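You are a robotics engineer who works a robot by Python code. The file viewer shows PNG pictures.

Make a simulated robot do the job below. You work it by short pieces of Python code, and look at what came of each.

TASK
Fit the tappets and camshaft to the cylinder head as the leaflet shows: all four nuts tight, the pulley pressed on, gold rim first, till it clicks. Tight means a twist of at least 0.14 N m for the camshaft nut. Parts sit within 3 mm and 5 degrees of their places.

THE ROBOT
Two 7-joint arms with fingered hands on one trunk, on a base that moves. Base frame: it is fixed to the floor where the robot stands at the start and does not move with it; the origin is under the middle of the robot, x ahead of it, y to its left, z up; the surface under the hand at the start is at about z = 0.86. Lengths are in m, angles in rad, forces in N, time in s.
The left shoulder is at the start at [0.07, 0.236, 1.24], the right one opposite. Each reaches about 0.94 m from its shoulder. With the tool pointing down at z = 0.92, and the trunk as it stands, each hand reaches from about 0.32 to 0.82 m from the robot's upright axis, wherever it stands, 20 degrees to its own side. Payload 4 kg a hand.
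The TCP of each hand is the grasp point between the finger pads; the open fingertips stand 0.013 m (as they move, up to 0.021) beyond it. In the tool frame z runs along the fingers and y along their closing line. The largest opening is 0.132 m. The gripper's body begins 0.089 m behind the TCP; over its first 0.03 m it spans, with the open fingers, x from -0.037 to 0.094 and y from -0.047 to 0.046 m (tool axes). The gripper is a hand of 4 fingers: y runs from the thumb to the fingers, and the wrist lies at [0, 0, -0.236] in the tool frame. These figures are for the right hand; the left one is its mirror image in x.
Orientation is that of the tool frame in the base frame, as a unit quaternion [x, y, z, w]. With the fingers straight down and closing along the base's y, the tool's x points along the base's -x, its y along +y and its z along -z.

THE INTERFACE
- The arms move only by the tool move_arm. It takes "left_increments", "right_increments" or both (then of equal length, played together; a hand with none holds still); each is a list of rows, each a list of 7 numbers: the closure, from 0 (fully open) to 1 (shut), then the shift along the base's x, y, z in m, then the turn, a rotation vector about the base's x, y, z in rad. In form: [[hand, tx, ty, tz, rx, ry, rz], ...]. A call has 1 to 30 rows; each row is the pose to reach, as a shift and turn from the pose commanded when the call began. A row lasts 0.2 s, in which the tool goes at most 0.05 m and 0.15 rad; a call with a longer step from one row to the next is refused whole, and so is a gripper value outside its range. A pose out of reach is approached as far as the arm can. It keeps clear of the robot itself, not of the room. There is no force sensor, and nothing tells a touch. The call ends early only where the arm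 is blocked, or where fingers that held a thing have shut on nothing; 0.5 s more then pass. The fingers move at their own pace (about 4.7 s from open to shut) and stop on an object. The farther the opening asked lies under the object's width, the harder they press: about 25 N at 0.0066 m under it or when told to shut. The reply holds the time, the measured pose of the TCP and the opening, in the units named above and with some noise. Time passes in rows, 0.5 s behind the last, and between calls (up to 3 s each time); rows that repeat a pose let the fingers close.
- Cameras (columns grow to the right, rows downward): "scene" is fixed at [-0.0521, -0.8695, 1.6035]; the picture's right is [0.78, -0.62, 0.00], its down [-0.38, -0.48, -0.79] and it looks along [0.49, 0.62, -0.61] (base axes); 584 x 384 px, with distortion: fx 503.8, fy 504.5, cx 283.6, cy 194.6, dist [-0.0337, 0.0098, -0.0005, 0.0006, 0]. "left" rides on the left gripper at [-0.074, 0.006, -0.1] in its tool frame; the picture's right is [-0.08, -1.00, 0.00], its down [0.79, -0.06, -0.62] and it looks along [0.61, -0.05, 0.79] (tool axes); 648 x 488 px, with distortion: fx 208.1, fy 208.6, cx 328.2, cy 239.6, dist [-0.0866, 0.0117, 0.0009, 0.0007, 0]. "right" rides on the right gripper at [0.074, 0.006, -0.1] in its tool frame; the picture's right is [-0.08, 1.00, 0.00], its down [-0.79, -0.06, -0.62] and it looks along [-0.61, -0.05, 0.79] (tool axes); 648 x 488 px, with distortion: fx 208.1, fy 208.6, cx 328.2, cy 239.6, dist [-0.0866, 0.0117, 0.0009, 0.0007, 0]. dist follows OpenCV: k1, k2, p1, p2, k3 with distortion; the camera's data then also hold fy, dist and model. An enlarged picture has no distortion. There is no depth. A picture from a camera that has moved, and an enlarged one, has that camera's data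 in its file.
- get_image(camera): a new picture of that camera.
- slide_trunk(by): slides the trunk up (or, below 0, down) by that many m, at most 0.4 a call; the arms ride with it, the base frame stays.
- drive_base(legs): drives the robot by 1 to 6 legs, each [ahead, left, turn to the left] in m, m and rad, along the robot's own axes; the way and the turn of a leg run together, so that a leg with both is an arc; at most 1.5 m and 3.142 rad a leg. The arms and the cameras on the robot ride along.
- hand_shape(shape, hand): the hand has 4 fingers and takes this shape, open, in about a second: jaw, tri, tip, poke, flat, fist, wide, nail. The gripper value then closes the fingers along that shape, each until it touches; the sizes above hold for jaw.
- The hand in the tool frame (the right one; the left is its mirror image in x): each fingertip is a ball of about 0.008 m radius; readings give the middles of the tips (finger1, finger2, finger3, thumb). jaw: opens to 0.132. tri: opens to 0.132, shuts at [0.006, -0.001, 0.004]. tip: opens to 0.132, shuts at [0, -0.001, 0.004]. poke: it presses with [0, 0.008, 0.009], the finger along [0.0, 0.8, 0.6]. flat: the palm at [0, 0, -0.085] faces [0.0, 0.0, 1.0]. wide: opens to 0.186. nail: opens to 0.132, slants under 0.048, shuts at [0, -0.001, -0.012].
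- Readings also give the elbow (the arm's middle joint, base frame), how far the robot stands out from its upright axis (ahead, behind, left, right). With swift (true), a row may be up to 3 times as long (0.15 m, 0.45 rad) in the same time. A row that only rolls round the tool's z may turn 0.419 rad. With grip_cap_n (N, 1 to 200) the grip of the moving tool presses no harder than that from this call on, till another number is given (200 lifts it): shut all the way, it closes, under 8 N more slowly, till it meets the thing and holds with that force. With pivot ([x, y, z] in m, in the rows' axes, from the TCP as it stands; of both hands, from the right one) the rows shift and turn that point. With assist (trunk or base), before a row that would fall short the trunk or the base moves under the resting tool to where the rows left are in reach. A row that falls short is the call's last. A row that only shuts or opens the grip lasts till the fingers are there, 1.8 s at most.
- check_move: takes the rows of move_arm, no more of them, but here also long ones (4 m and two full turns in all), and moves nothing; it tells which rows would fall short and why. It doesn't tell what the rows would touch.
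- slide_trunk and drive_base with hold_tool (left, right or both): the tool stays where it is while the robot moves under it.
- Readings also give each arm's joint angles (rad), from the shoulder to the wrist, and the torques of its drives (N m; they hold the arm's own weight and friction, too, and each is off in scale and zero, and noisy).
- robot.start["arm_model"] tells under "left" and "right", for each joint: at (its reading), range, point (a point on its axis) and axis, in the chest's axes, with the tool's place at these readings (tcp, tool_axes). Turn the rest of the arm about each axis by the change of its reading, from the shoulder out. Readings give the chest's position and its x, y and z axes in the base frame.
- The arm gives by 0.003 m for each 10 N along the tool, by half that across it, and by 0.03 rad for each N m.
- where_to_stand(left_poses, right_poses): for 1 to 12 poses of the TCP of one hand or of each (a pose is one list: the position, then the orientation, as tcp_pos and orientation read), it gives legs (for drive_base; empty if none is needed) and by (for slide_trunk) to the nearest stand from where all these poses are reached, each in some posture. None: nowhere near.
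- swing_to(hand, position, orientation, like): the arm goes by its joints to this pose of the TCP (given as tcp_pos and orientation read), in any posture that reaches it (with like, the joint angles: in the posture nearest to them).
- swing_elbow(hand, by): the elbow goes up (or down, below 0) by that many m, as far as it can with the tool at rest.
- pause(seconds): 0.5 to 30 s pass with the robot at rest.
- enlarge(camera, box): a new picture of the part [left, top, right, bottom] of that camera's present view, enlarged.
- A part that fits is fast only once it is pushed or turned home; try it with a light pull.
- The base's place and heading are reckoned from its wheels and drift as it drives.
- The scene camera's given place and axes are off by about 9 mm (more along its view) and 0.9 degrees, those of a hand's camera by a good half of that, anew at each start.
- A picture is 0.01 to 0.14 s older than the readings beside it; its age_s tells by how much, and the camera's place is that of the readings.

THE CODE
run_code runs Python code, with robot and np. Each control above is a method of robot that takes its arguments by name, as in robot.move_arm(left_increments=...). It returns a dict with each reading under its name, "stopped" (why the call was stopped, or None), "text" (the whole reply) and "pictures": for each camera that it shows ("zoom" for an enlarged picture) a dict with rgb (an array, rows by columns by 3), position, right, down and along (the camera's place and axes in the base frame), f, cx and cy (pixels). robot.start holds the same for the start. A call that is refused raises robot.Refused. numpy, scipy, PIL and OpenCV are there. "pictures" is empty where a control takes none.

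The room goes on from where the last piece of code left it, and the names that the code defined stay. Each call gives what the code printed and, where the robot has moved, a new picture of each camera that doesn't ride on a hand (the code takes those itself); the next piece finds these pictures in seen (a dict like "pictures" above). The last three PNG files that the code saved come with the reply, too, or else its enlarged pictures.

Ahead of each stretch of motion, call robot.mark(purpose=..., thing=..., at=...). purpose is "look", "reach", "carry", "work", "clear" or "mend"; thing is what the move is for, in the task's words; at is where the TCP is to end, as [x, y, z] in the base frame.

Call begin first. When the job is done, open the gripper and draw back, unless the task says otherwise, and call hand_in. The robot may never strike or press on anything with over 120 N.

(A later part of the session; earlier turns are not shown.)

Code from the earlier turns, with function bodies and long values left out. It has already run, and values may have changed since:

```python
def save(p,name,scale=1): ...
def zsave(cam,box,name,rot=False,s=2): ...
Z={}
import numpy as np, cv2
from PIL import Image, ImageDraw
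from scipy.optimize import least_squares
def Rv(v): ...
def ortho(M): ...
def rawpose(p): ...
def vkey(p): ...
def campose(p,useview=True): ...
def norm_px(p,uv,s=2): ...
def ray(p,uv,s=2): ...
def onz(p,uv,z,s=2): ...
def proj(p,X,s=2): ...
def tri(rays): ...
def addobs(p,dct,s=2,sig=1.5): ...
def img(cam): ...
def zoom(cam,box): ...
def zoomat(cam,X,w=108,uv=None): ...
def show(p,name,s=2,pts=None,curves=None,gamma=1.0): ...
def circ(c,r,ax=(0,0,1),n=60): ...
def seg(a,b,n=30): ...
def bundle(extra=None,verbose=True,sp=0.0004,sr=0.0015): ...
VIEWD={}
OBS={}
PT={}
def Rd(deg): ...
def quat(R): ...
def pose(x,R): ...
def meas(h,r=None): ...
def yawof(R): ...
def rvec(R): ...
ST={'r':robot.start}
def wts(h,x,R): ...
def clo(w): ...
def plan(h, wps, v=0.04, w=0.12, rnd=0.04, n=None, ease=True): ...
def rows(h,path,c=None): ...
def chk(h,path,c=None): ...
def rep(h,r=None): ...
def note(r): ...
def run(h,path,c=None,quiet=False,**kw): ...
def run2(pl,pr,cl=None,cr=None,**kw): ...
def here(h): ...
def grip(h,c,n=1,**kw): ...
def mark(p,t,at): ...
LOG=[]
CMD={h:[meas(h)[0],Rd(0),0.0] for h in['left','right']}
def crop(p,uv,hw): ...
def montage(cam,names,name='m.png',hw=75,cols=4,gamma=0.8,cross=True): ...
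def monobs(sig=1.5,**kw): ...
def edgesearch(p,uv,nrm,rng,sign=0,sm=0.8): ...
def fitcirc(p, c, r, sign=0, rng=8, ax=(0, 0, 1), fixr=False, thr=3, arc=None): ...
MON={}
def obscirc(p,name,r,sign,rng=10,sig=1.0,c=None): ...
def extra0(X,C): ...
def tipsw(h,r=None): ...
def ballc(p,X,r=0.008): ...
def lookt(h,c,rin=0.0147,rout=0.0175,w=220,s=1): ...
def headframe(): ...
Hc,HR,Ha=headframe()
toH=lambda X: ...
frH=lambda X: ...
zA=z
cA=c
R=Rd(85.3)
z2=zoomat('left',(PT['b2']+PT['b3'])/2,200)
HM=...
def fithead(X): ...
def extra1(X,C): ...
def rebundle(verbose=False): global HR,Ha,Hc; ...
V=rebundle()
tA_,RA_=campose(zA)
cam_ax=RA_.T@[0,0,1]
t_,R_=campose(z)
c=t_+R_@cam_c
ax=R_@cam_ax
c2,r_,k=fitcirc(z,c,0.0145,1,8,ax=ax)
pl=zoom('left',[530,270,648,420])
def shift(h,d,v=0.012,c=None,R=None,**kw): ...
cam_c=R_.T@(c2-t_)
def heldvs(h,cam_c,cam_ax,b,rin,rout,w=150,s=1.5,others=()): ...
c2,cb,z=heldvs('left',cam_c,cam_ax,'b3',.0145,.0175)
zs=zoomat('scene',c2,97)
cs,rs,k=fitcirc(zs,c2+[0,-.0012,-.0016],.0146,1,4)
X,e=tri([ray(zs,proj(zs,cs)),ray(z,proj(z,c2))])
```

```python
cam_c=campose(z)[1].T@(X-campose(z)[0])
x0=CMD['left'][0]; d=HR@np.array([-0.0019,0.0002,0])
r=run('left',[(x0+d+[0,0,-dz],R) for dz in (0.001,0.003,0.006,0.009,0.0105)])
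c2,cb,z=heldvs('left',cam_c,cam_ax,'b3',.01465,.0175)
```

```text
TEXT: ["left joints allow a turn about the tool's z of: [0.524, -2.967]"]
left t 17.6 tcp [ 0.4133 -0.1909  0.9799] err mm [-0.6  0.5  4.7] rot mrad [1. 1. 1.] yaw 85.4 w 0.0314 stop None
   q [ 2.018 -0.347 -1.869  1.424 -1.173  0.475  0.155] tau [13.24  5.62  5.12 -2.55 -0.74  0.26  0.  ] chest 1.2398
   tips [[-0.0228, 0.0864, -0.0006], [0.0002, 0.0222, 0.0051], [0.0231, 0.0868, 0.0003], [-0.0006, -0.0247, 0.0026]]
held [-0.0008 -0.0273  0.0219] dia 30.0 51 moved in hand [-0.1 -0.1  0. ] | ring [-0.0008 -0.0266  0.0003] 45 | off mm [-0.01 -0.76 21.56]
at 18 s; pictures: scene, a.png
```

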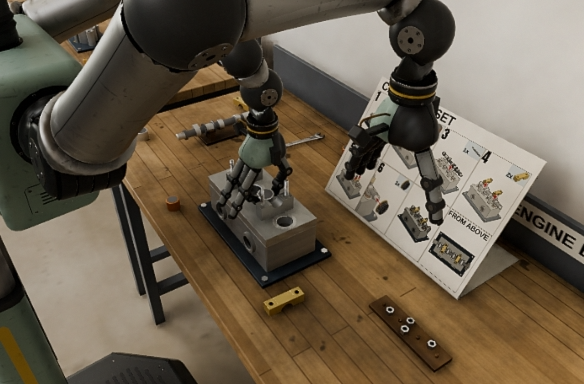

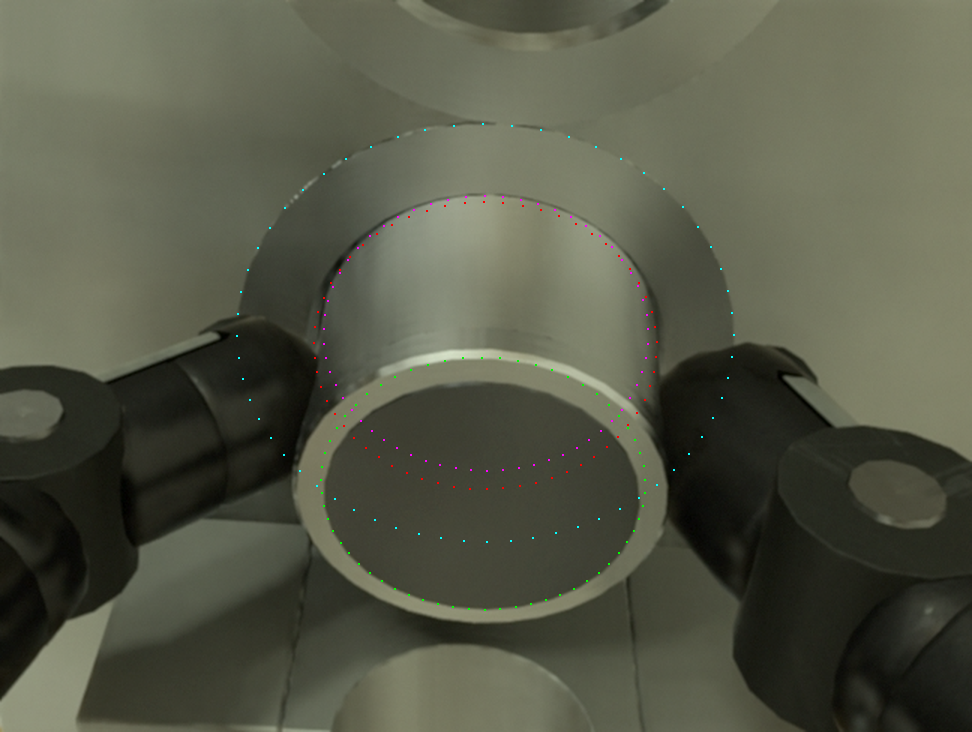

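```python
lib5=r'''
def fitmodel(pics,model,x0,rngs=(12,6,3,2),prior=None,thr=2.0,scale=None):
    # model(x,p)-> list of (pts Nx3, tangents Nx3, sign); edges matched along normals
    x=np.array(x0,float)
    for rg in rngs:
        E=[]
        for p in pics:
            e=[];n_=[];ok=[]
            for C,Tn,sg in model(x,p):
                uv=proj(p,C,1); tg=proj(p,C+1e-4*Tn,1)-uv; n=np.stack([tg[:,1],-tg[:,0]],1); n/=np.linalg.norm(n,axis=1)[:,None]+1e-12
                if sg and ((uv-uv.mean(0))*n).sum()<0: n=-n
                a,m=edgesearch(p,uv,n,rg*p.get('rs',1) if rg>3 else rg,sg); e.append(a); n_.append(n); ok.append(m>thr)
            E.append((np.concatenate(e),np.concatenate(n_),np.concatenate(ok)))
        def f(x):
            out=[]
            for p,(e,n,ok) in zip(pics,E):
                C=np.concatenate([m[0] for m in model(x,p)]); out.append((((proj(p,C,1)-e)*n).sum(1))[ok])
            if prior is not None: out.append(np.tile(np.atleast_1d(prior(x)),10)*0.1)
            return np.concatenate(out)
        s=least_squares(f,x,loss='cauchy',f_scale=max(0.5,rg/8),x_scale=1e-3 if scale is None else scale); x=s.x
    return x,(int((np.abs(s.fun)<0.7).sum()),len(s.fun))
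def ecirc(c,r,ax=(0,0,1),sg=0,n=90):
    C=circ(c,r,ax,n); T=np.roll(C,-1,0)-np.roll(C,1,0); return (C,T/np.linalg.norm(T,axis=1)[:,None],sg)
def eseg(a,b,n=20):
    a,b=np.array(a,float),np.array(b,float); return (seg(a,b,n),np.tile((b-a)/np.linalg.norm(b-a),(n,1)),0)
def esil(p,a,b,r,n=20):
    a,b=np.array(a,float),np.array(b,float); t,_=campose(p); u=(b-a)/np.linalg.norm(b-a); v=t-a; v-=u*(v@u); D=np.linalg.norm(v); v/=D; w=np.cross(u,v)
    cs=r/D; sn=np.sqrt(1-cs*cs); return [eseg(a+r*(cs*v+s*sn*w),b+r*(cs*v+s*sn*w),n) for s in(1,-1)]
'''
open('lib5.py','w').write(lib5); exec(lib5)
zs=zoomat('scene',c2,97); zs['rs']=0.4
def tapmodel(r0):
    return lambda x,p:[ecirc(x[:3],r0,[x[3],x[4],1],1)]
c0=onz(z,(482,496),Hc[2]+0.024,1.5)
x,k=fitmodel([z,zs],tapmodel(.01465),np.r_[c0,0,-0.09],rngs=(8,4,2)); ax=np.r_[x[3:],1]; ax/=np.linalg.norm(ax)
print(toH(x[:3]),np.degrees(x[3:]),k,'bottom',toH(x[:3]-.025*ax),'ring',toH(cb))
show(zs,'b.png',1.5,curves=[circ(x[:3],.01465,ax),circ(x[:3]-.025*ax,.0175,ax),circ(PT['b3'],.026)])
```

```text
[-0.0008 -0.0274  0.0234] [-1.253  -4.9091] (99, 148) bottom [-0.0005 -0.0253 -0.0015] ring [-0.0008 -0.0266  0.0003]
at 18 s; pictures: b.png
```

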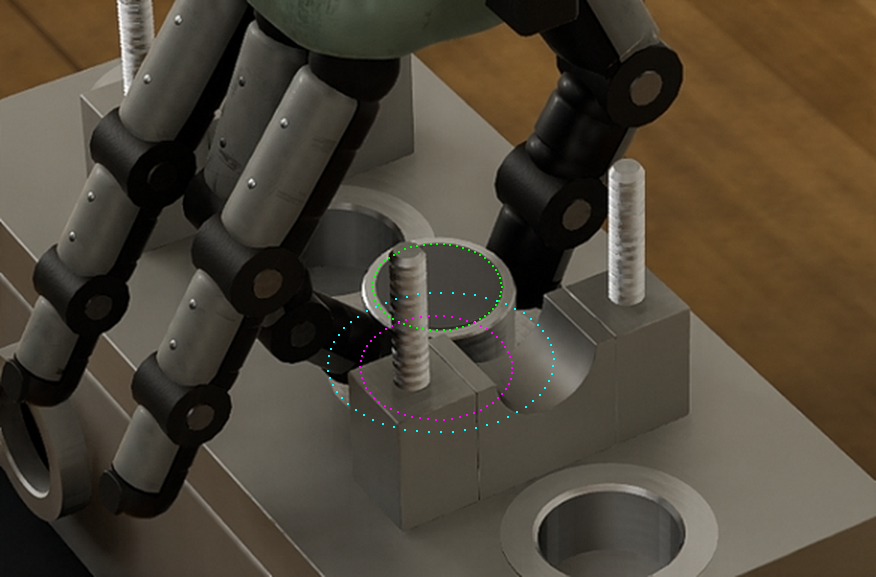

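```python
print(img('left')['position'],z['position'])
def align(h,B,ax,Bt,axt=(0,0,1),bias=(0,0,0),xm=None):
    xm_,Rm=meas(h); xm=xm_ if xm is None else xm; w=np.cross(ax,axt); dR=Rv(w/max(np.linalg.norm(w),1e-9)*np.arcsin(np.linalg.norm(w)))
    return np.array(Bt)+dR@(xm-B)-np.array(bias), dR@CMD[h][1]
B=x[:3]-.025*ax
xn,Rn=align('left',B,ax,cb+[0,-0.0002,-0.0003],bias=(-0.0005,0.0005,-0.0003))
cam_c=campose(z)[1].T@(x[:3]-campose(z)[0]); cam_ax=campose(z)[1].T@ax
mark('mend','steel tappet',xn-[0,0,.006])
x0,R0=here('left')
r=run('left',[(x0+[0,0,0.004],Rv(rvec(Rn@R0.T)*0.2)@R0),((x0+[0,0,.005]+xn)/2,Rv(rvec(Rn@R0.T)*0.65)@R0),(xn,Rn)])
def held2(h,b,rin,rout,name='a.png'):
    global cam_c,cam_ax
    t_,R_=campose(img(h)); c=t_+R_@cam_c; ax=R_@cam_ax
    z=zoomat(h,c-[0,0,0.02],150); zs=zoomat('scene',c,97); zs['rs']=0.4
    tow=np.r_[(t_-c)[:2],0]; tow/=np.linalg.norm(tow)
    x,k=fitmodel([z],tapmodel(rin),np.r_[c,ax[:2]/ax[2]],rngs=(14,6,3,2)); ax=np.r_[x[3:],1]; ax/=np.linalg.norm(ax); c=x[:3]
    cb,rb,kb=fitcirc(z,PT[b],rout+.0085,0,9,thr=0.5,fixr=True,arc=lambda d:d@tow>0.002)
    B=c-.025*ax
    print('top',toH(c),'tilt',np.degrees(ax[:2]).round(1),k,'| ring',toH(cb),kb,'| foot off mm',((toH(B)-toH(cb))*1000).round(2),'top off',((toH(c)-toH(cb))*1000).round(2))
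    cam_c=R_.T@(c-t_); cam_ax=R_.T@ax
    cv=[circ(c,rin,ax),circ(B,rout,ax),circ(cb,rb),circ(cb,rout+.0005)]
    a=show(z,None,1,curves=cv,gamma=0.8); b_=show(zs,None,1,curves=cv[:3]); M=Image.new('RGB',(648+584,488)); M.paste(a,(0,0)); M.paste(b_,(648,0)); M.save(name)
    return c,ax,cb
c,ax,cb=held2('left','b3',.01465,.0175)
```

```text
[ 0.4123 -0.1172  1.0798] [ 0.4123 -0.1172  1.0798]
TEXT: ["left joints allow a turn about the tool's z of: [1.571, -2.967]"]
left t 18.5 tcp [ 0.4138 -0.1898  0.9823] err mm [-0.1  1.2  0.7] rot mrad [ 1. -1.  3.] yaw 85.4 w 0.031 stop None
   q [ 1.99  -0.255 -1.836  1.51  -1.126  0.422  0.173] tau [16.04  4.38  7.88 -4.01  0.19  0.08 -0.14] chest 1.2396
   tips [[-0.0228, 0.0864, -0.0006], [0.0002, 0.0222, 0.0051], [0.0231, 0.0868, 0.0003], [-0.0006, -0.0247, 0.0026]]
top [ 0.0005 -0.0235  0.0265] tilt [-0.2  4.5] (83, 88) | ring [ 0.0012 -0.0263  0.0003] 36 | foot off mm [-0.47  0.86  1.26] top off [-0.74  2.79 26.18]
at 19 s; pictures: scene, a.png
```

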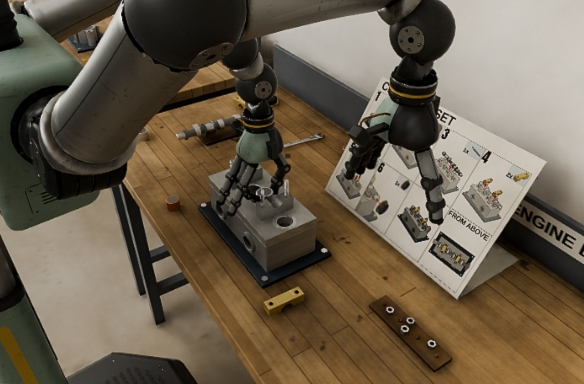

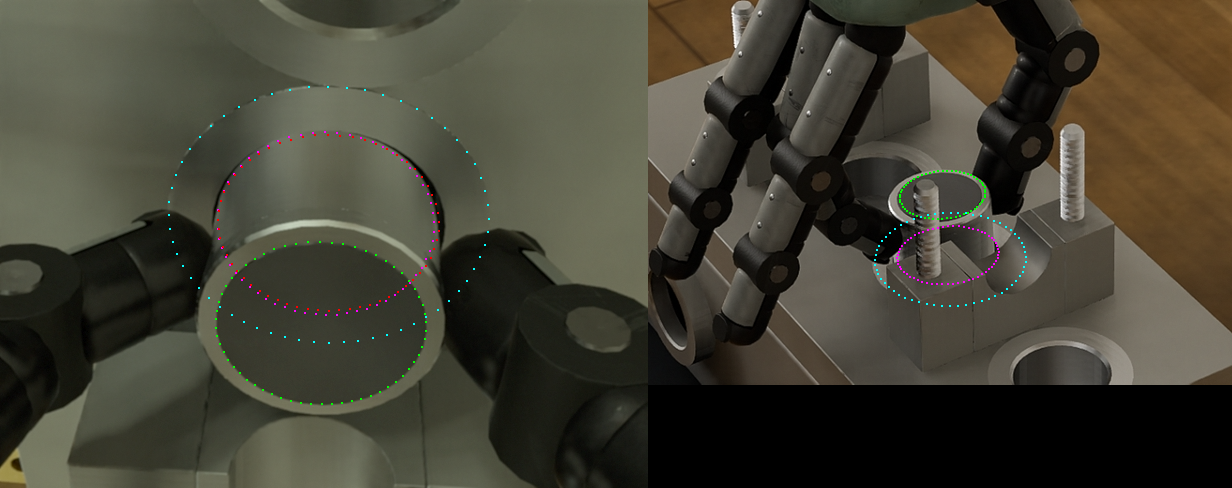

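```python
lib6=r'''
AM=robot.start['arm_model']
def fk(h,q,chest=None):
    m=AM[h]; P=np.array(m['point']); A=np.array(m['axis']); A=A/np.linalg.norm(A,axis=1)[:,None]; dq=np.array(q)-m['at']
    R=np.eye(3); t=np.zeros(3); Ps=[];As=[]
    for i in range(7):
        Ps.append(R@P[i]+t); As.append(R@A[i]); Q=Rv(A[i]*dq[i]); t=t+R@(P[i]-Q@P[i]); R=R@Q
    x=R@m['tcp']+t; T=R@ortho(np.array(m['tool_axes']).T); Ps=np.array(Ps); As=np.array(As)
    if chest is None: chest=(np.array(ST['r']['chest position']),ortho(np.array(ST['r']['chest axes']).T))
    c,C=chest
    return C@x+c,C@T,Ps@C.T+c,As@C.T
def jac(h,q,chest=None):
    x,T,P,A=fk(h,q,chest); return np.r_[np.cross(A,x-P).T,A.T]
def wrench(h,a,b):
    J=jac(h,b[h+'_joint angles']); dt=np.array(b[h+'_joint torques'])-a[h+'_joint torques']; W=1/np.array([.8,.8,.3,.3,.08,.08,.06])
    A=np.r_[J.T*W[:,None],np.c_[np.zeros((3,3)),np.eye(3)/1.0]]
    return np.linalg.lstsq(A,np.r_[-dt*W,0,0,0],rcond=None)[0].round(2)
'''
open('lib6.py','w').write(lib6); exec(lib6)
for l in LOG[-6:]:
    x_,T_,_,_=fk('left',l['left_joint angles'],(np.array(robot.start['chest position']),ortho(np.array(robot.start['chest axes']).T))); print(l['clock'],((x_-l['left_tcp_pos'])*1000).round(1),l['chest position'],l['robot x, y, heading'],l['left_orientation'])
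print(wrench('left',LOG[-3],LOG[-2]),wrench('left',LOG[-4],LOG[-3]))
z=zoomat('left',c-[0,0,.012],108); show(z,'a.png',2,gamma=0.8)
```

```text
9.1 [-1.8  0.9  2.8] [0.0035, -0.001, 1.2388] [-0.0019, -0.0007, -0.002] [-0.678, 0.735, 0.001, 0.0]
11.0 [-3.3  1.2  2.8] [0.0036, -0.0012, 1.2388] [-0.0019, -0.0007, -0.002] [-0.678, 0.735, 0.001, 0.0]
14.8 [-2.3  3.8  2.5] [0.0038, -0.0029, 1.2397] [-0.0019, -0.0007, -0.002] [-0.678, 0.735, 0.001, 0.0]
16.3 [-2.8  2.5  3. ] [0.004, -0.0028, 1.2397] [-0.0019, -0.0007, -0.002] [-0.678, 0.735, 0.001, 0.0]
17.6 [-2.   1.2  1.3] [0.0033, -0.0028, 1.2398] [-0.0019, -0.0007, -0.002] [-0.678, 0.735, 0.001, 0.0]
18.5 [-3.4  3.1  2.1] [0.0038, -0.0023, 1.2396] [-0.0019, -0.0007, -0.002] [-0.678, 0.734, -0.024, -0.036]
[ 0.82 -2.03  6.86 -0.19  0.04 -0.03] [ 0.01  1.63  0.45 -0.4   0.03 -0.09]
at 19 s; pictures: a.png
```

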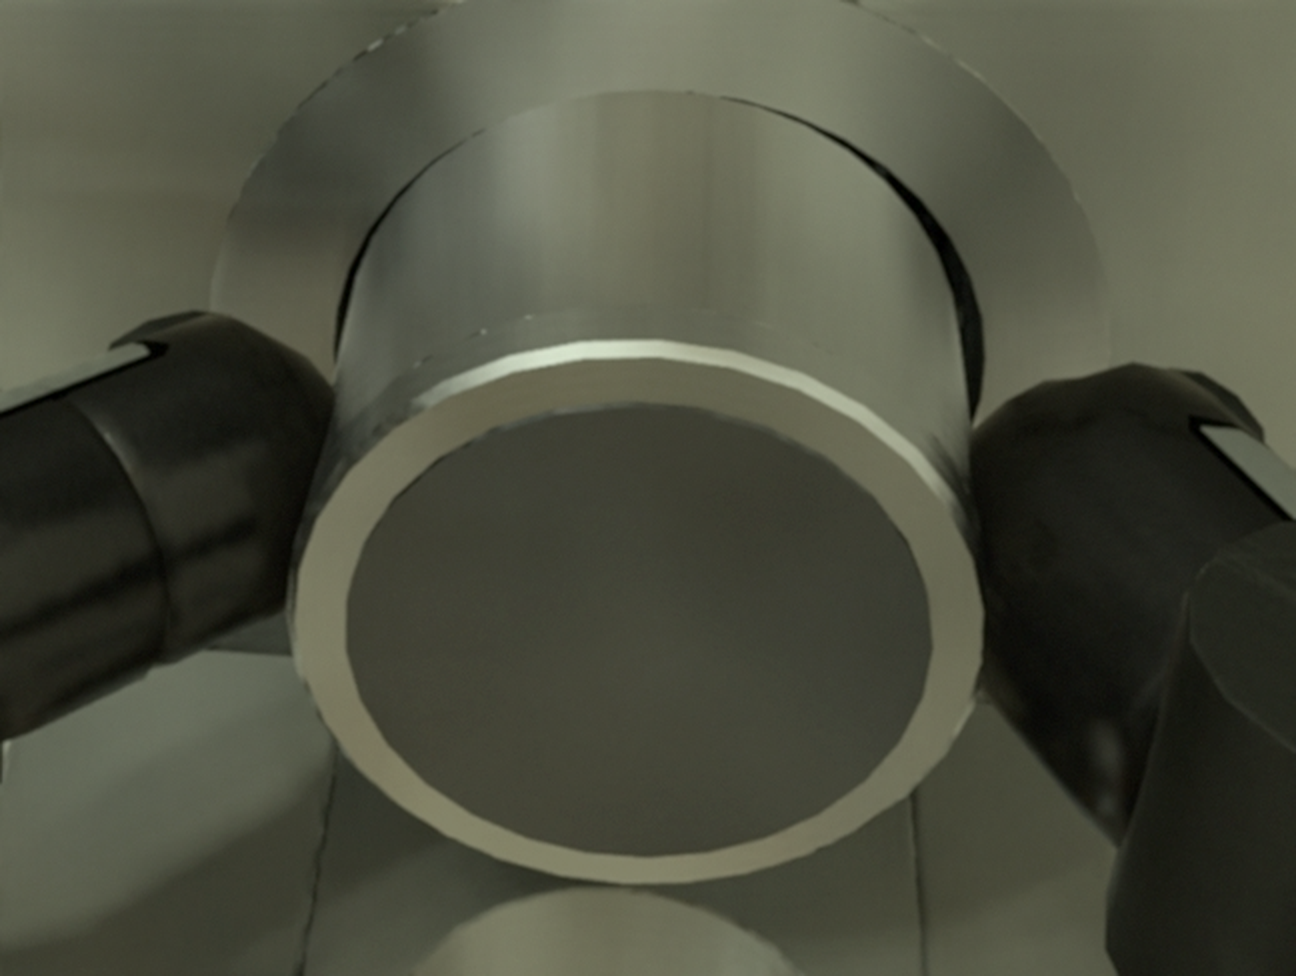

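```python
B=c-.025*ax
xm,Rm=meas('left'); x0,R0=here('left'); Rn=Rd(85.3); dR=Rn@R0.T
xn=x0+(dR-np.eye(3))@(xm-B)+HR@np.array([0.0004,-0.0013,-0.0007])
r=run('left',[((x0+xn)/2+[0,-0.0003,0.0003],Rv(rvec(dR)*.5)@R0),(xn,Rn)])
c,ax,cb=held2('left','b3',.01465,.0175)
```

```text
TEXT: ["left joints allow a turn about the tool's z of: [0.349, -2.967]"]
left t 19.4 tcp [ 0.4123 -0.1935  0.9828] err mm [-1.4  0.6  1.8] rot mrad [-3.  0.  1.] yaw 85.4 w 0.031 stop None
   q [ 2.021 -0.347 -1.861  1.424 -1.18   0.476  0.154] tau [16.05  6.59  7.64 -3.68 -0.11 -0.13 -0.04] chest 1.2392
   tips [[-0.0228, 0.0864, -0.0006], [0.0002, 0.0222, 0.0051], [0.0231, 0.0868, 0.0003], [-0.0006, -0.0247, 0.0026]]
top [-0.001  -0.0292  0.0258] tilt [-1.3 -0.3] (87, 89) | ring [-0.0001 -0.0264  0.0003] 38 | foot off mm [-0.35 -2.58  0.48] top off [-0.91 -2.75 25.47]
at 19 s; pictures: scene, a.png
```

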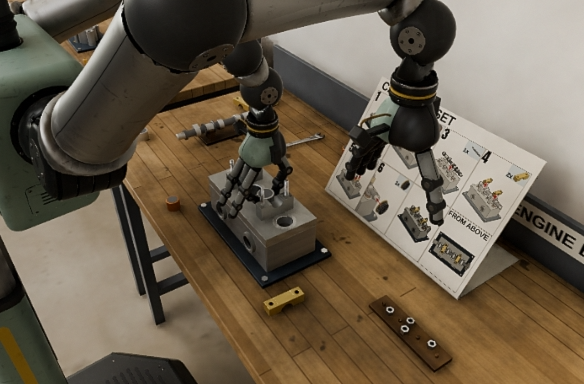

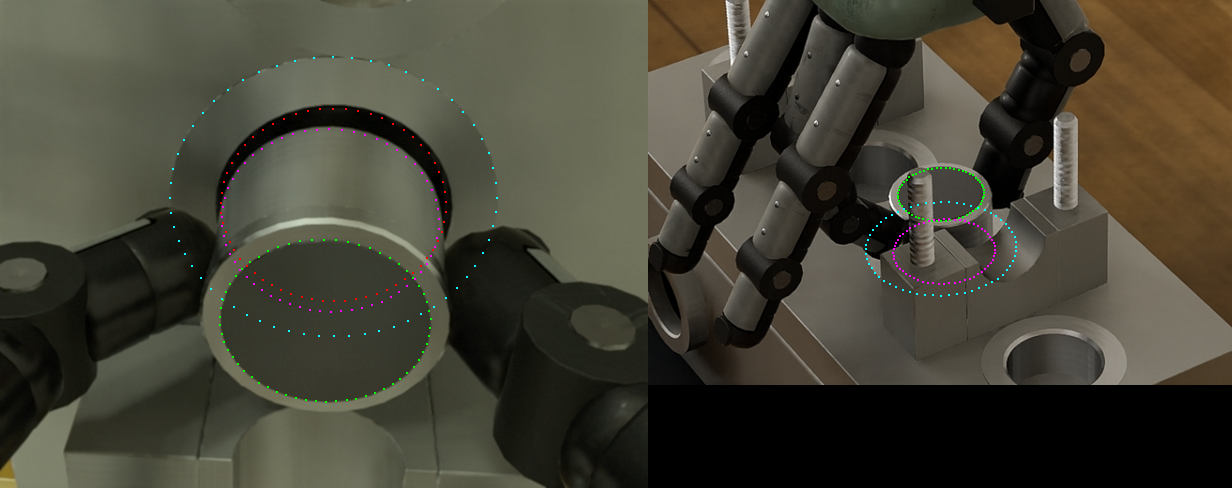

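```python
r=robot.pause(seconds=0.8); note(r); rep('left'); print(r['chest position'],r['chest axes'])
c,ax,cb=held2('left','b3',.01465,.0175)
```

```text
left t 20.2 tcp [ 0.4121 -0.1934  0.9827] err mm [-1.6  0.7  1.7] rot mrad [-3.  0.  1.] yaw 85.4 w 0.031 stop None
   q [ 2.021 -0.347 -1.861  1.424 -1.18   0.476  0.154] tau [15.82  6.49  7.64 -4.21 -0.01  0.03 -0.08] chest 1.2392
   tips [[-0.0228, 0.0864, -0.0006], [0.0002, 0.0222, 0.0051], [0.0231, 0.0868, 0.0003], [-0.0006, -0.0247, 0.0026]]
[0.0045, -0.0038, 1.2392] [[1.0, 0.0, -0.003], [0.0, 1.0, 0.0024], [0.003, -0.0024, 1.0]]
top [-0.0012 -0.0291  0.0256] tilt [-1.3 -0.4] (85, 88) | ring [-0.0001 -0.0268  0.0003] 36 | foot off mm [-0.57 -2.14  0.33] top off [-1.14 -2.38 25.32]
at 20 s; pictures: scene, a.png
```

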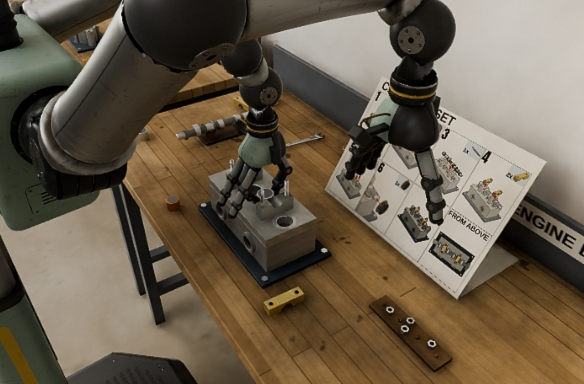

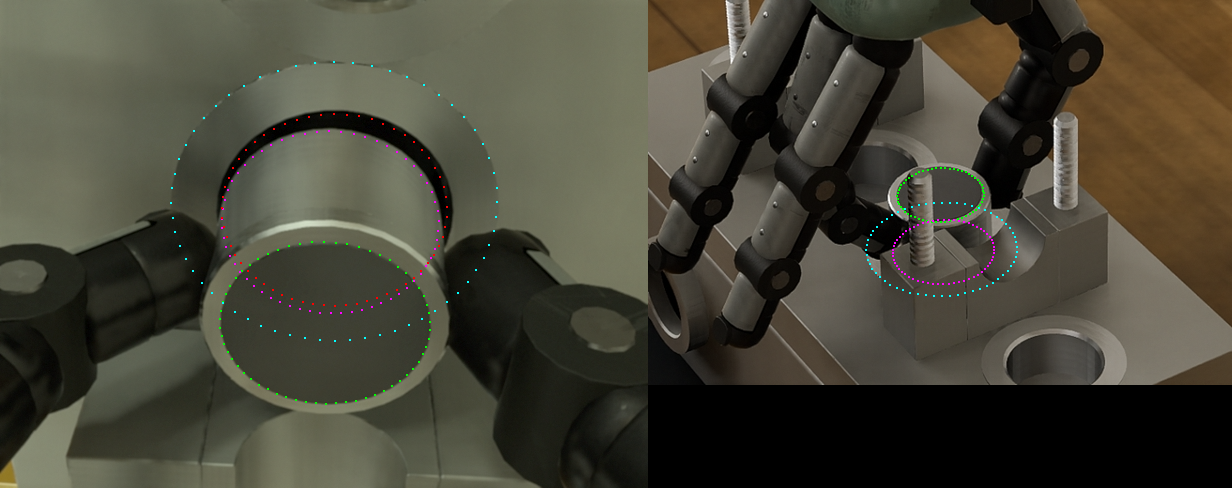

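```python
x0,R0=here('left'); d=HR@np.array([0.0007,0.0017,0])
r=run('left',[(x0+d*.6,R0),(x0+d+[0,0,-.0005],R0),(x0+d+[0,0,-.002],R0)])
c,ax,cb=held2('left','b3',.01465,.0175)
```

```text
TEXT: ["left joints allow a turn about the tool's z of: [0.349, -2.967]"]
left t 21.0 tcp [ 0.4132 -0.1921  0.98  ] err mm [-1.3  0.4  1. ] rot mrad [-3.  0.  1.] yaw 85.4 w 0.031 stop None
   q [ 2.016 -0.344 -1.864  1.428 -1.176  0.471  0.152] tau [15.89  6.07  7.11 -3.74 -0.25 -0.01 -0.1 ] chest 1.2393
   tips [[-0.0228, 0.0864, -0.0006], [0.0002, 0.0222, 0.0051], [0.0231, 0.0868, 0.0003], [-0.0006, -0.0247, 0.0026]]
top [-0.0003 -0.0274  0.0233] tilt [-1.3 -0.4] (85, 90) | ring [-0.0006 -0.0267  0.0003] 42 | foot off mm [ 0.81 -0.46 -2.06] top off [ 0.25 -0.71 22.93]
at 21 s; pictures: scene, a.png
```

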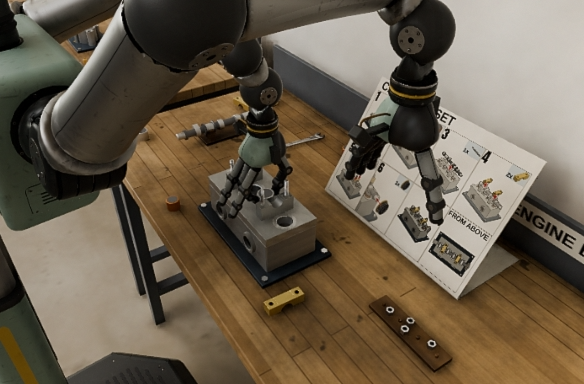

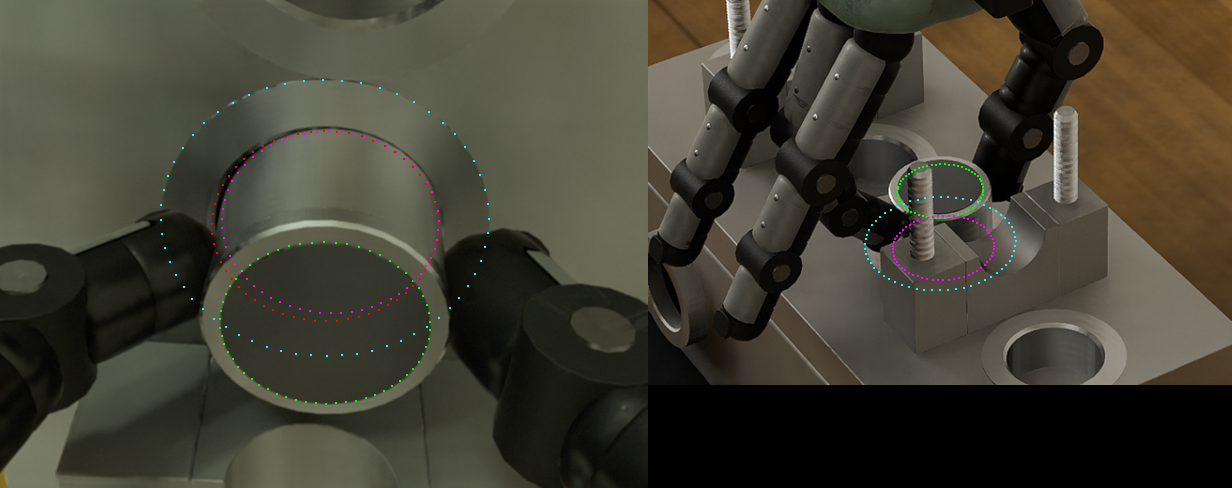

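```python
x0,R0=here('left'); d=HR@np.array([-0.0005,0.0,0])
mark('carry','steel tappet',x0-[0,0,.005])
r=run('left',[(x0+d+[0,0,-dz],R0) for dz in(.001,.003,.005)])
c,ax,cb=held2('left','b3',.01465,.0175)
```

```text
TEXT: ["left joints allow a turn about the tool's z of: [0.349, -2.967]"]
left t 22.1 tcp [ 0.4148 -0.1922  0.9745] err mm [0.8 0.3 0.5] rot mrad [-3.  0.  1.] yaw 85.4 w 0.031 stop None
   q [ 2.007 -0.346 -1.871  1.426 -1.171  0.466  0.152] tau [16.34  7.51  7.24 -4.3  -0.47 -0.42 -0.01] chest 1.2392
   tips [[-0.0228, 0.0864, -0.0006], [0.0002, 0.0222, 0.0051], [0.0231, 0.0868, 0.0003], [-0.0004, -0.0245, 0.0032]]
top [ 0.0008 -0.0248  0.0174] tilt [-1.8 -0.9] (88, 89) | ring [ 0.0005 -0.0247  0.0003] 13 | foot off mm [ 1.04  0.27 -7.92] top off [ 0.29 -0.17 17.07]
at 22 s; pictures: scene, a.png
```

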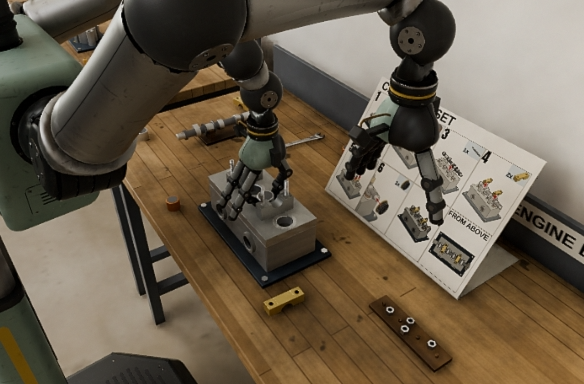

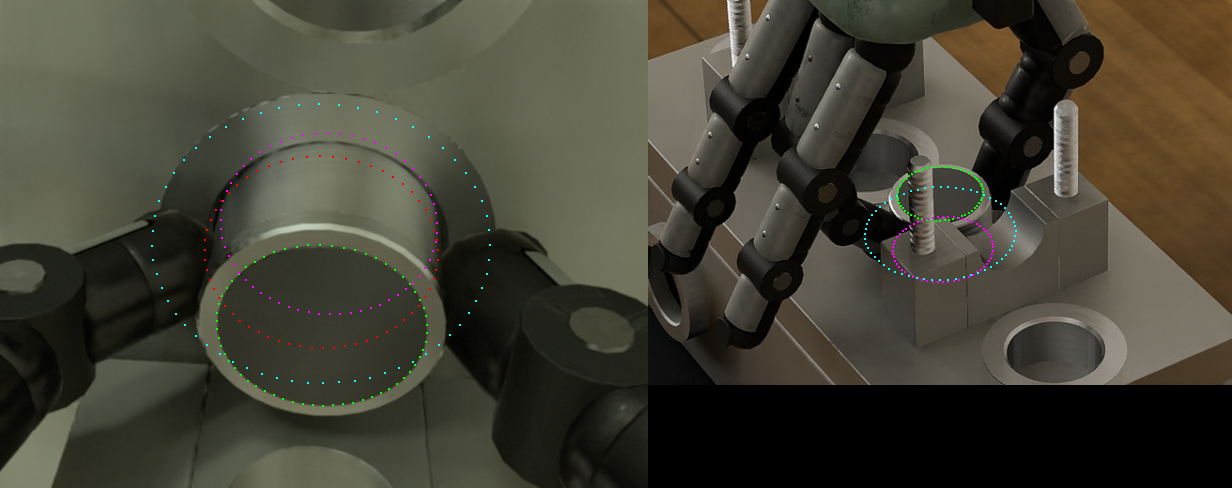

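```python
mark('clear','steel tappet',CMD['left'][0]+[0,0,.03])
x0,R0=here('left')
r=run('left',[(x0,R0),(x0+[0,0,.008],R0),(x0+[0,0,.022],R0),(x0+[0,0,.03],R0)],clo(0.052))
z=zoomat('left',PT['b3'],150); zs=zoomat('scene',PT['b3'],97); zs['rs']=.4
def side(a,b,name='a.png',cv=None,pts=None,s=1,gamma=0.8):
    A=show(a,None,s,curves=cv,pts=pts,gamma=gamma); B=show(b,None,s,curves=cv,pts=pts,gamma=gamma); M=Image.new('RGB',(A.width+B.width,max(A.height,B.height))); M.paste(A,(0,0)); M.paste(B,(A.width,0)); M.save(name)
side(z,zs,cv=[circ(PT['b3'],.026)])
```

```text
TEXT: ["left joints allow a turn about the tool's z of: [0.349, -2.967]"]
left t 24.3 tcp [ 0.414  -0.1923  1.0049] err mm [-0.   0.2  0.9] rot mrad [-6.  0.  1.] yaw 85.4 w 0.0521 stop None
   q [ 2.058 -0.333 -1.833  1.421 -1.206  0.511  0.138] tau [15.67  6.36  6.98 -4.68 -0.08  0.11 -0.06] chest 1.2392
   tips [[-0.023, 0.1005, -0.0096], [0.0, 0.0337, 0.0056], [0.0223, 0.1005, -0.0097], [-0.0004, -0.0346, 0.0032]]
at 24 s; pictures: scene, a.png
```

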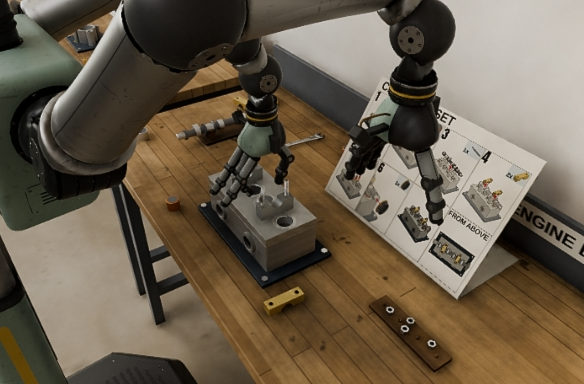

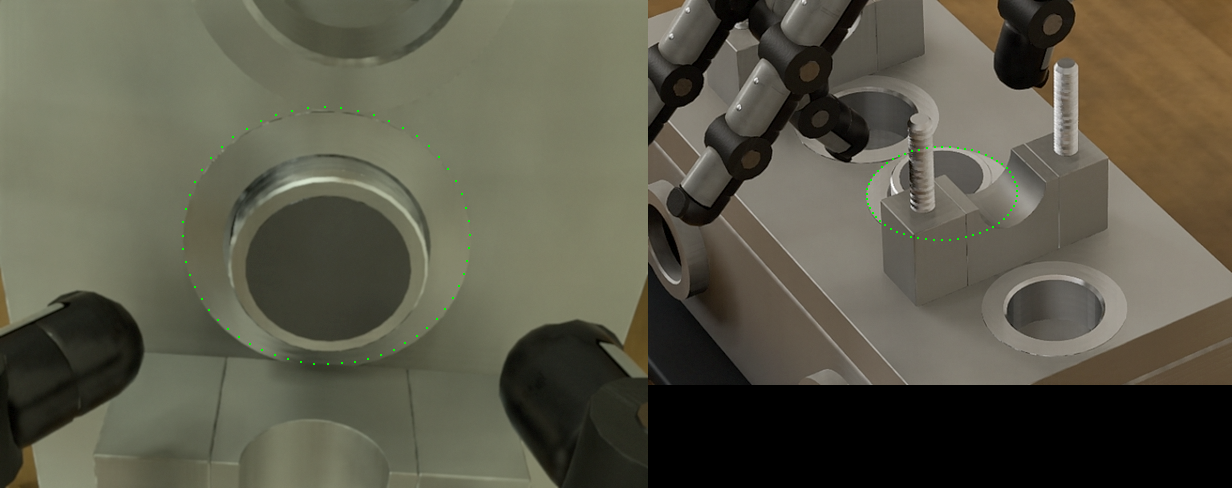

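```python
cb,rb,kb=fitcirc(z,PT['b3'],.026,0,7,thr=0.4,fixr=True); print(toH(cb),kb)
off=cb-PT['b3']
for hz in (0.007,0.008,0.009):
    c,r_,k=fitcirc(z,onz(z,(328,267),Hc[2]+hz,1),.0146,1,6); cs,rs,ks=fitcirc(zs,frH([0,-.026,hz]),.0146,1,4); print(hz,toH(c-off),2000*r_,k,toH(cs),2000*rs,ks)
z4=zoomat('scene',PT['b4'],97); q=crop(z4,proj(z4,PT['b4'],1),90)
z2=zoomat('left',PT['b2'],150); q2=crop(z2,proj(z2,PT['b2'],1),180)
a=show(q,None,4,curves=[circ(PT['b4']-[0,0,d],.016) for d in(.0,.018,.020)],gamma=.7); b=show(q2,None,2,curves=[circ(PT['b2']+off-[0,0,d],.018) for d in(.0,.018,.020)],gamma=.7)
M=Image.new('RGB',(1440,720)); M.paste(a,(0,0)); M.paste(b,(720,0)); M.save('a.png')
PT['tB']=fitcirc(Z['l_left'],onz(Z['l_left'],(210,647),0.886),.0145,1,4)[0]; print(PT['tB'])
```

```text
[ 0.0005 -0.0267  0.0003] 93
0.007 [ 0.0007 -0.0261  0.007 ] 29.265841187959424 116 [ 0.0007 -0.025   0.007 ] 29.06661556589478 73
0.008 [ 0.0007 -0.0255  0.008 ] 29.048863732413533 116 [ 0.0001 -0.0261  0.008 ] 29.006359462097336 72
0.009 [ 0.0007 -0.025   0.009 ] 28.82752575332523 116 [-0.0006 -0.0272  0.009 ] 28.953926708150092 69
[0.3802 0.3697 0.886 ]
at 24 s; pictures: a.png
```

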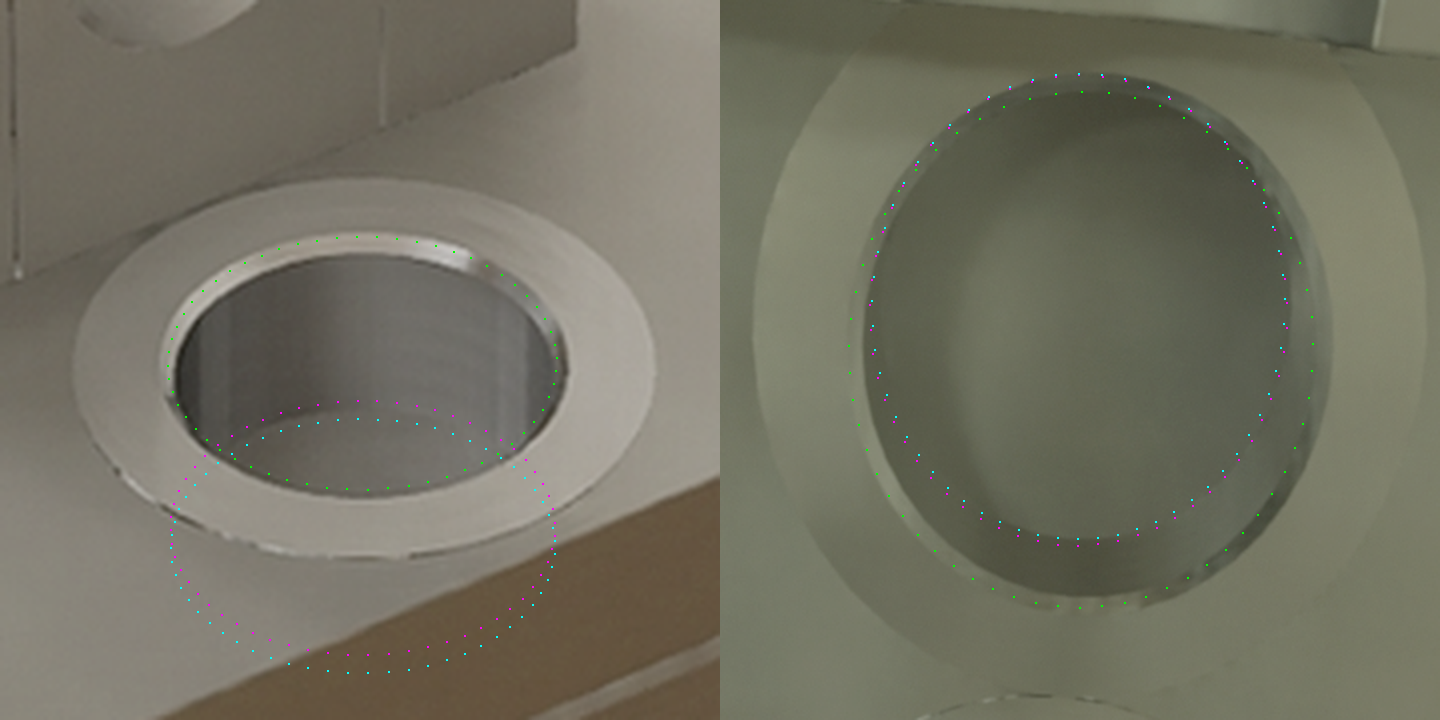

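```python
R=Rd(85.3); x0=CMD['left'][0]
g=PT['tB']+[-0.0003,-0.001,-0.003]
mark('reach','steel tappet',g)
path=plan('left',[(np.r_[x0[:2],1.07],R),(np.array([0.40,0.02,1.07]),R),(g+[0,0,0.09],R),(g+[0,0,0.028],R)],v=0.045,rnd=0.03)
print(len(path))
r=run('left',path)
c,z=lookt('left',PT['tB'],rin=.01457)
```

```text
17
TEXT: ["left joints allow a turn about the tool's z of: [2.269, -3.665]"]
left t 28.2 tcp [0.379  0.37   0.9126] err mm [-0.9  1.3  1.6] rot mrad [-6.  0.  1.] yaw 85.4 w 0.0521 stop None
   q [ 2.126  1.302 -2.264  2.244 -1.36   0.014 -0.759] tau [10.65 -7.37  7.8  -0.86 -0.1  -0.02 -0.12] chest 1.2393
   tips [[-0.023, 0.1005, -0.0096], [0.0, 0.0337, 0.0056], [0.0223, 0.1005, -0.0097], [-0.0004, -0.0346, 0.0032]]
centre [0.381  0.3691 0.886 ] dia 28.92 119 in tool [ 0.0006 -0.0021  0.0266]
at 28 s; pictures: scene, a.png
```

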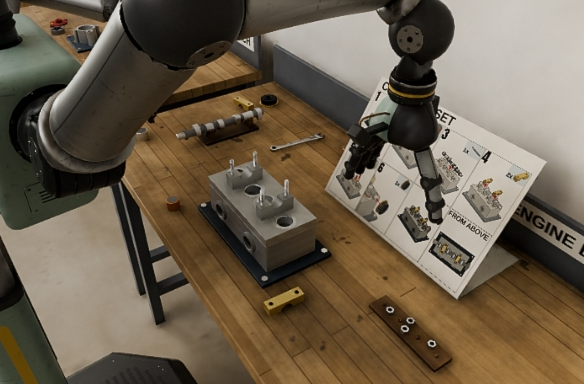

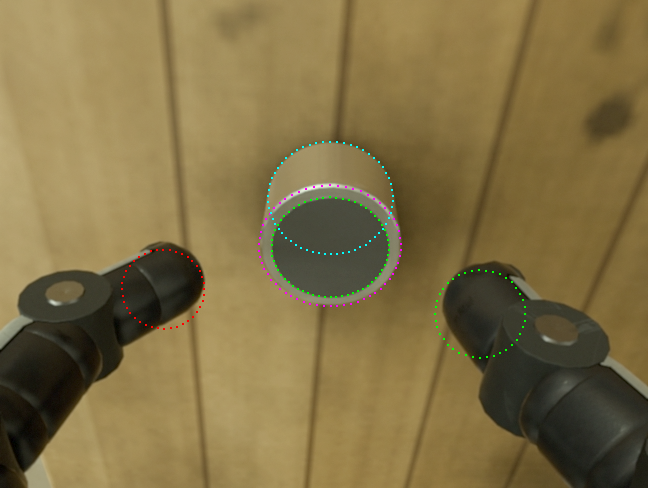

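```python
r=shift('left',R@np.array([0.0012,-0.0015,0.030]),v=0.016,c=clo(0.046))
c,z=lookt('left',c,rin=.01457)
```

```text
TEXT: ["left joints allow a turn about the tool's z of: [2.269, -3.665]"]
left t 29.7 tcp [0.3797 0.3698 0.8809] err mm [-1.6  2.5 -0.1] rot mrad [-6.  0.  1.] yaw 85.4 w 0.0476 stop None
   q [ 2.042  1.283 -2.285  2.217 -1.283 -0.051 -0.773] tau [10.96 -6.1   7.94 -0.25 -0.14  0.   -0.1 ] chest 1.2393
   tips [[-0.0233, 0.103, -0.012], [0.0, 0.0312, 0.0053], [0.0228, 0.1031, -0.0125], [0.0004, -0.0329, 0.003]]
centre [0.3813 0.3687 0.886 ] dia 29.11 109 in tool [ 0.001  -0.0016 -0.0051]
at 30 s; pictures: scene, a.png
```

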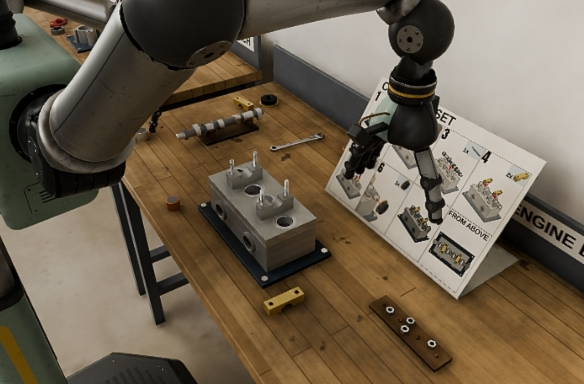

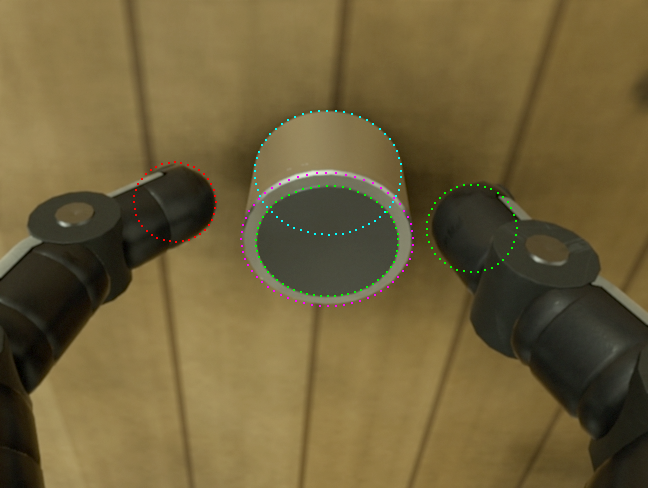

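```python
x0=CMD['left'][0]+R@np.array([0.001,-0.0005,-0.0013])
r=run('left',[(x0,R),(x0,R)],[clo(0.043),1.0],grip_cap_n=12)
c,z=lookt('left',c,rin=.01457)
assert 0.028<r['left_grip_width']<0.036
t_,R_=campose(z); cam_c=R_.T@(c-t_); cam_ax=R_.T@[0,0,1]
tgt=PT['b2']+[0.0,0.0,0.031]
mark('carry','steel tappet',PT['b2']+[0,0,0.014])
path=plan('left',[(x0+[0,0,0.09],R),(np.array([0.405,0.05,1.075]),R),(np.r_[tgt[:2],1.075],R),(tgt,R)],v=0.04,rnd=0.025)
path=path[:-1]+[((path[-2][0]+3*tgt)/4,R),path[-1]]
r=run('left',path)
p=img('left'); show(p,'b.png',1.5)
```

```text
TEXT: ["left joints allow a turn about the tool's z of: [2.269, -3.665]"]
left t 31.5 tcp [0.3812 0.3676 0.8824] err mm [-0.5  1.3  0.1] rot mrad [-6.  0.  1.] yaw 85.4 w 0.0295 stop None
   q [ 2.042  1.281 -2.281  2.217 -1.285 -0.047 -0.77 ] tau [10.96 -5.96  7.93 -0.06 -0.14 -0.03 -0.1 ] chest 1.2393
   tips [[-0.023, 0.0903, -0.0023], [0.0002, 0.0226, 0.0056], [0.0225, 0.0901, -0.003], [-0.0004, -0.0243, 0.0031]]
centre [0.3813 0.3699 0.886 ] dia 29.11 110 in tool [-0.0023  0.0001 -0.0036]
TEXT: ["left joints allow a turn about the tool's z of: [1.92, -2.967]"]
left t 35.9 tcp [ 0.4185 -0.1397  0.9911] err mm [ 0.2  1.1 -0.5] rot mrad [-3. -3.  1.] yaw 85.4 w 0.0291 stop None
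   q [ 2.082 -0.197 -1.897  1.625 -1.107  0.473  0.199] tau [16.59  6.19  7.77 -3.91 -0.01 -0.04 -0.07] chest 1.2382
   tips [[-0.0233, 0.0782, 0.0035], [0.0002, 0.0226, 0.0056], [0.023, 0.0784, 0.004], [-0.0004, -0.0243, 0.0031]]
at 36 s; pictures: scene, a.png, b.png
```

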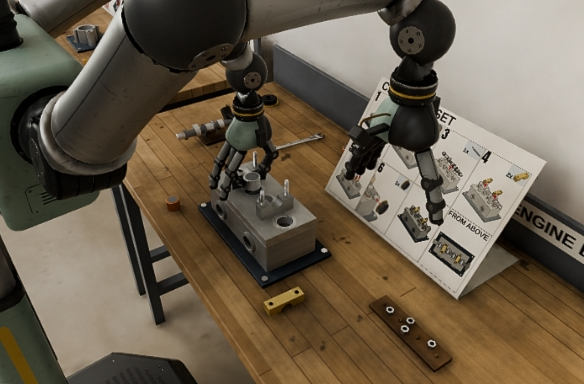

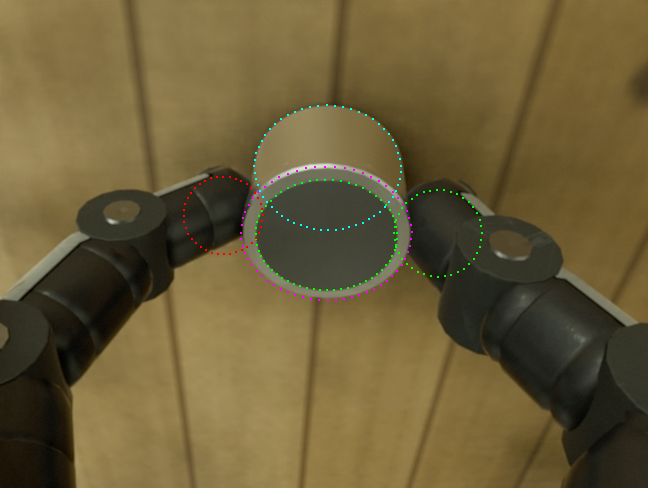

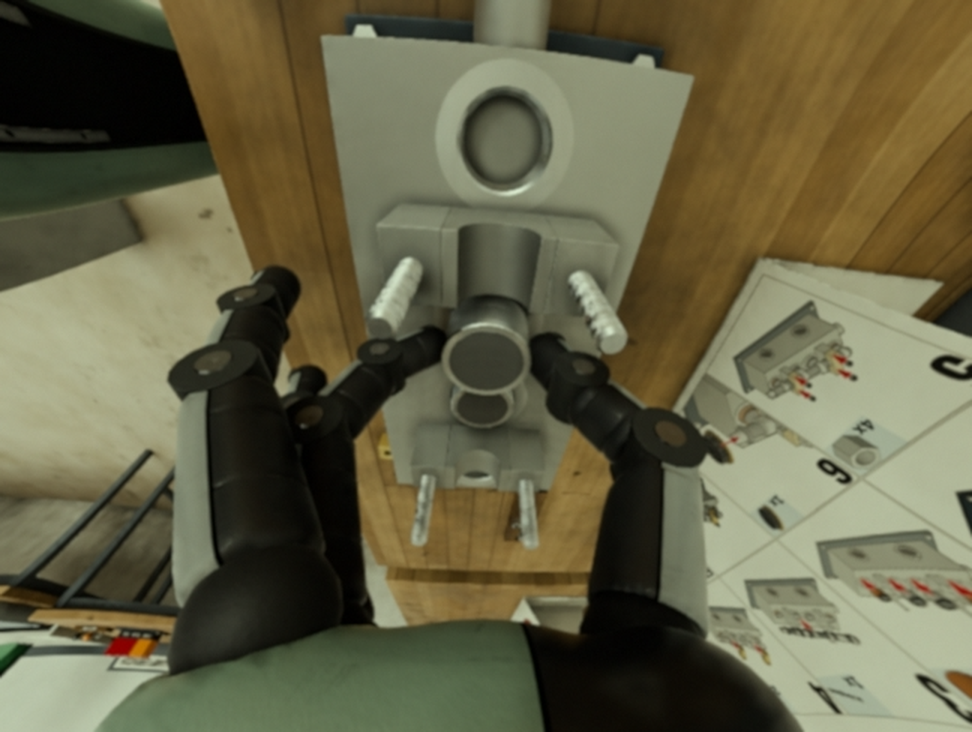

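```python
def autoobs(cam,names,name='m.png'):
    full=img(cam); W,H=full['rgb'].shape[1::-1]; t,R=campose(full); tiles=[]
    for n in names:
        X=PT[n]; r0={'b1':.024,'b4':.024,'b2':.026,'b3':.026}.get(n,.003)
        C=proj(full,circ(X,r0*1.25+.001),1); uv=(C.max(0)+C.min(0))/2
        if ((X-t)@R)[2]<0.02 or not(3<uv[0]<W-3 and 3<uv[1]<H-3): continue
        w=max(W/6,np.ptp(C[:,0]),np.ptp(C[:,1])*W/H); z=zoomat(cam,None,w,uv)
        pxm=z['f']/((X-t)@R)[2]/1000
        best=None
        for dx,dy in [(0,0),(1,0),(-1,0),(0,1),(0,-1)]:
            try: c,r_,k=fitcirc(z,X+np.array([dx,dy,0])*.001,r0,0,max(4,0.9*pxm),thr=0.5,fixr=True)
            except Exception as e: continue
            if best is None or k>best[2]: best=(c,r_,k)
            if k>80: break
        if best is None: continue
        c,r_,k=best
        c2,r2,k2=fitcirc(z,c,r0,0,4,thr=0.5)
        if k2>75 and abs(r2/r0-1)<.06: c,r_,k=c2,r2,k2
        good=k>=45
        if good: addobs(z,{n:proj(z,c,2)},2,1.5 if k>70 else 3)
        print(n,((toH(c)-toH(X))*1000).round(2),round(2000*r_,2),k,end=' | ')
        U=proj(z,circ(c,r_),1); hw=int(min(240,max(np.ptp(U,axis=0))*.65+5,H//2)); q=crop(z,U.mean(0),hw)
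        im=show(q,None,100/hw,curves=[circ(c,r_,n=24)]); ImageDraw.Draw(im).text((2,2),n+('' if good else ' NO'),fill=(255,255,0)); tiles.append(im)
    print()
    if name:
        M=Image.new('RGB',(200*len(tiles),200))
        for i,im in enumerate(tiles): M.paste(im,(200*i,0))
        M.save(name)
def localize(cam,sp=0.001,sr=0.002):
    p=img(cam); k=vkey(p); t,R=campose(p,False); ob=[(PT[n],o) for (kk,n),o in OBS.items() if kk==k]
    def f(e):
        out=[]
        for X,o in ob:
            c=(X-t-e[:3])@(Rv(e[3:])@R); out+=list((c[:2]/c[2]-o['n'])/np.hypot(o['sig'],0.0001/c[2]))
        return np.r_[out,e[:3]/sp,e[3:]/sr]
    s=least_squares(f,np.zeros(6),x_scale=1e-3,loss='soft_l1'); VIEWD[k]=s.x; print('view corr',(s.x*1000).round(1),'res',s.fun[:-6].round(1))
autoobs('left',['sFL','sNL','sFR','sNR','b1'],'b.png'); localize('left')
montage('left',['cFL','cNL','cFR','cNR'])
```

```text
sFL [-0.34  2.09  0.  ] 5.95 106 | sNL [-0.24  0.88  0.  ] 6.0 26 | sFR [-0.46  3.46  0.  ] 5.92 103 | sNR [-0.55 -1.89  0.  ] 6.0 40 | b1 [-0.52  1.88  0.  ] 47.81 109 | 
view corr [-0.  -1.7  0.3 -1.4 -1.5 -0.6] res [-0.7 -0.1  0.1  0.3  1.1 -0.1]
at 36 s; pictures: b.png, m.png
```

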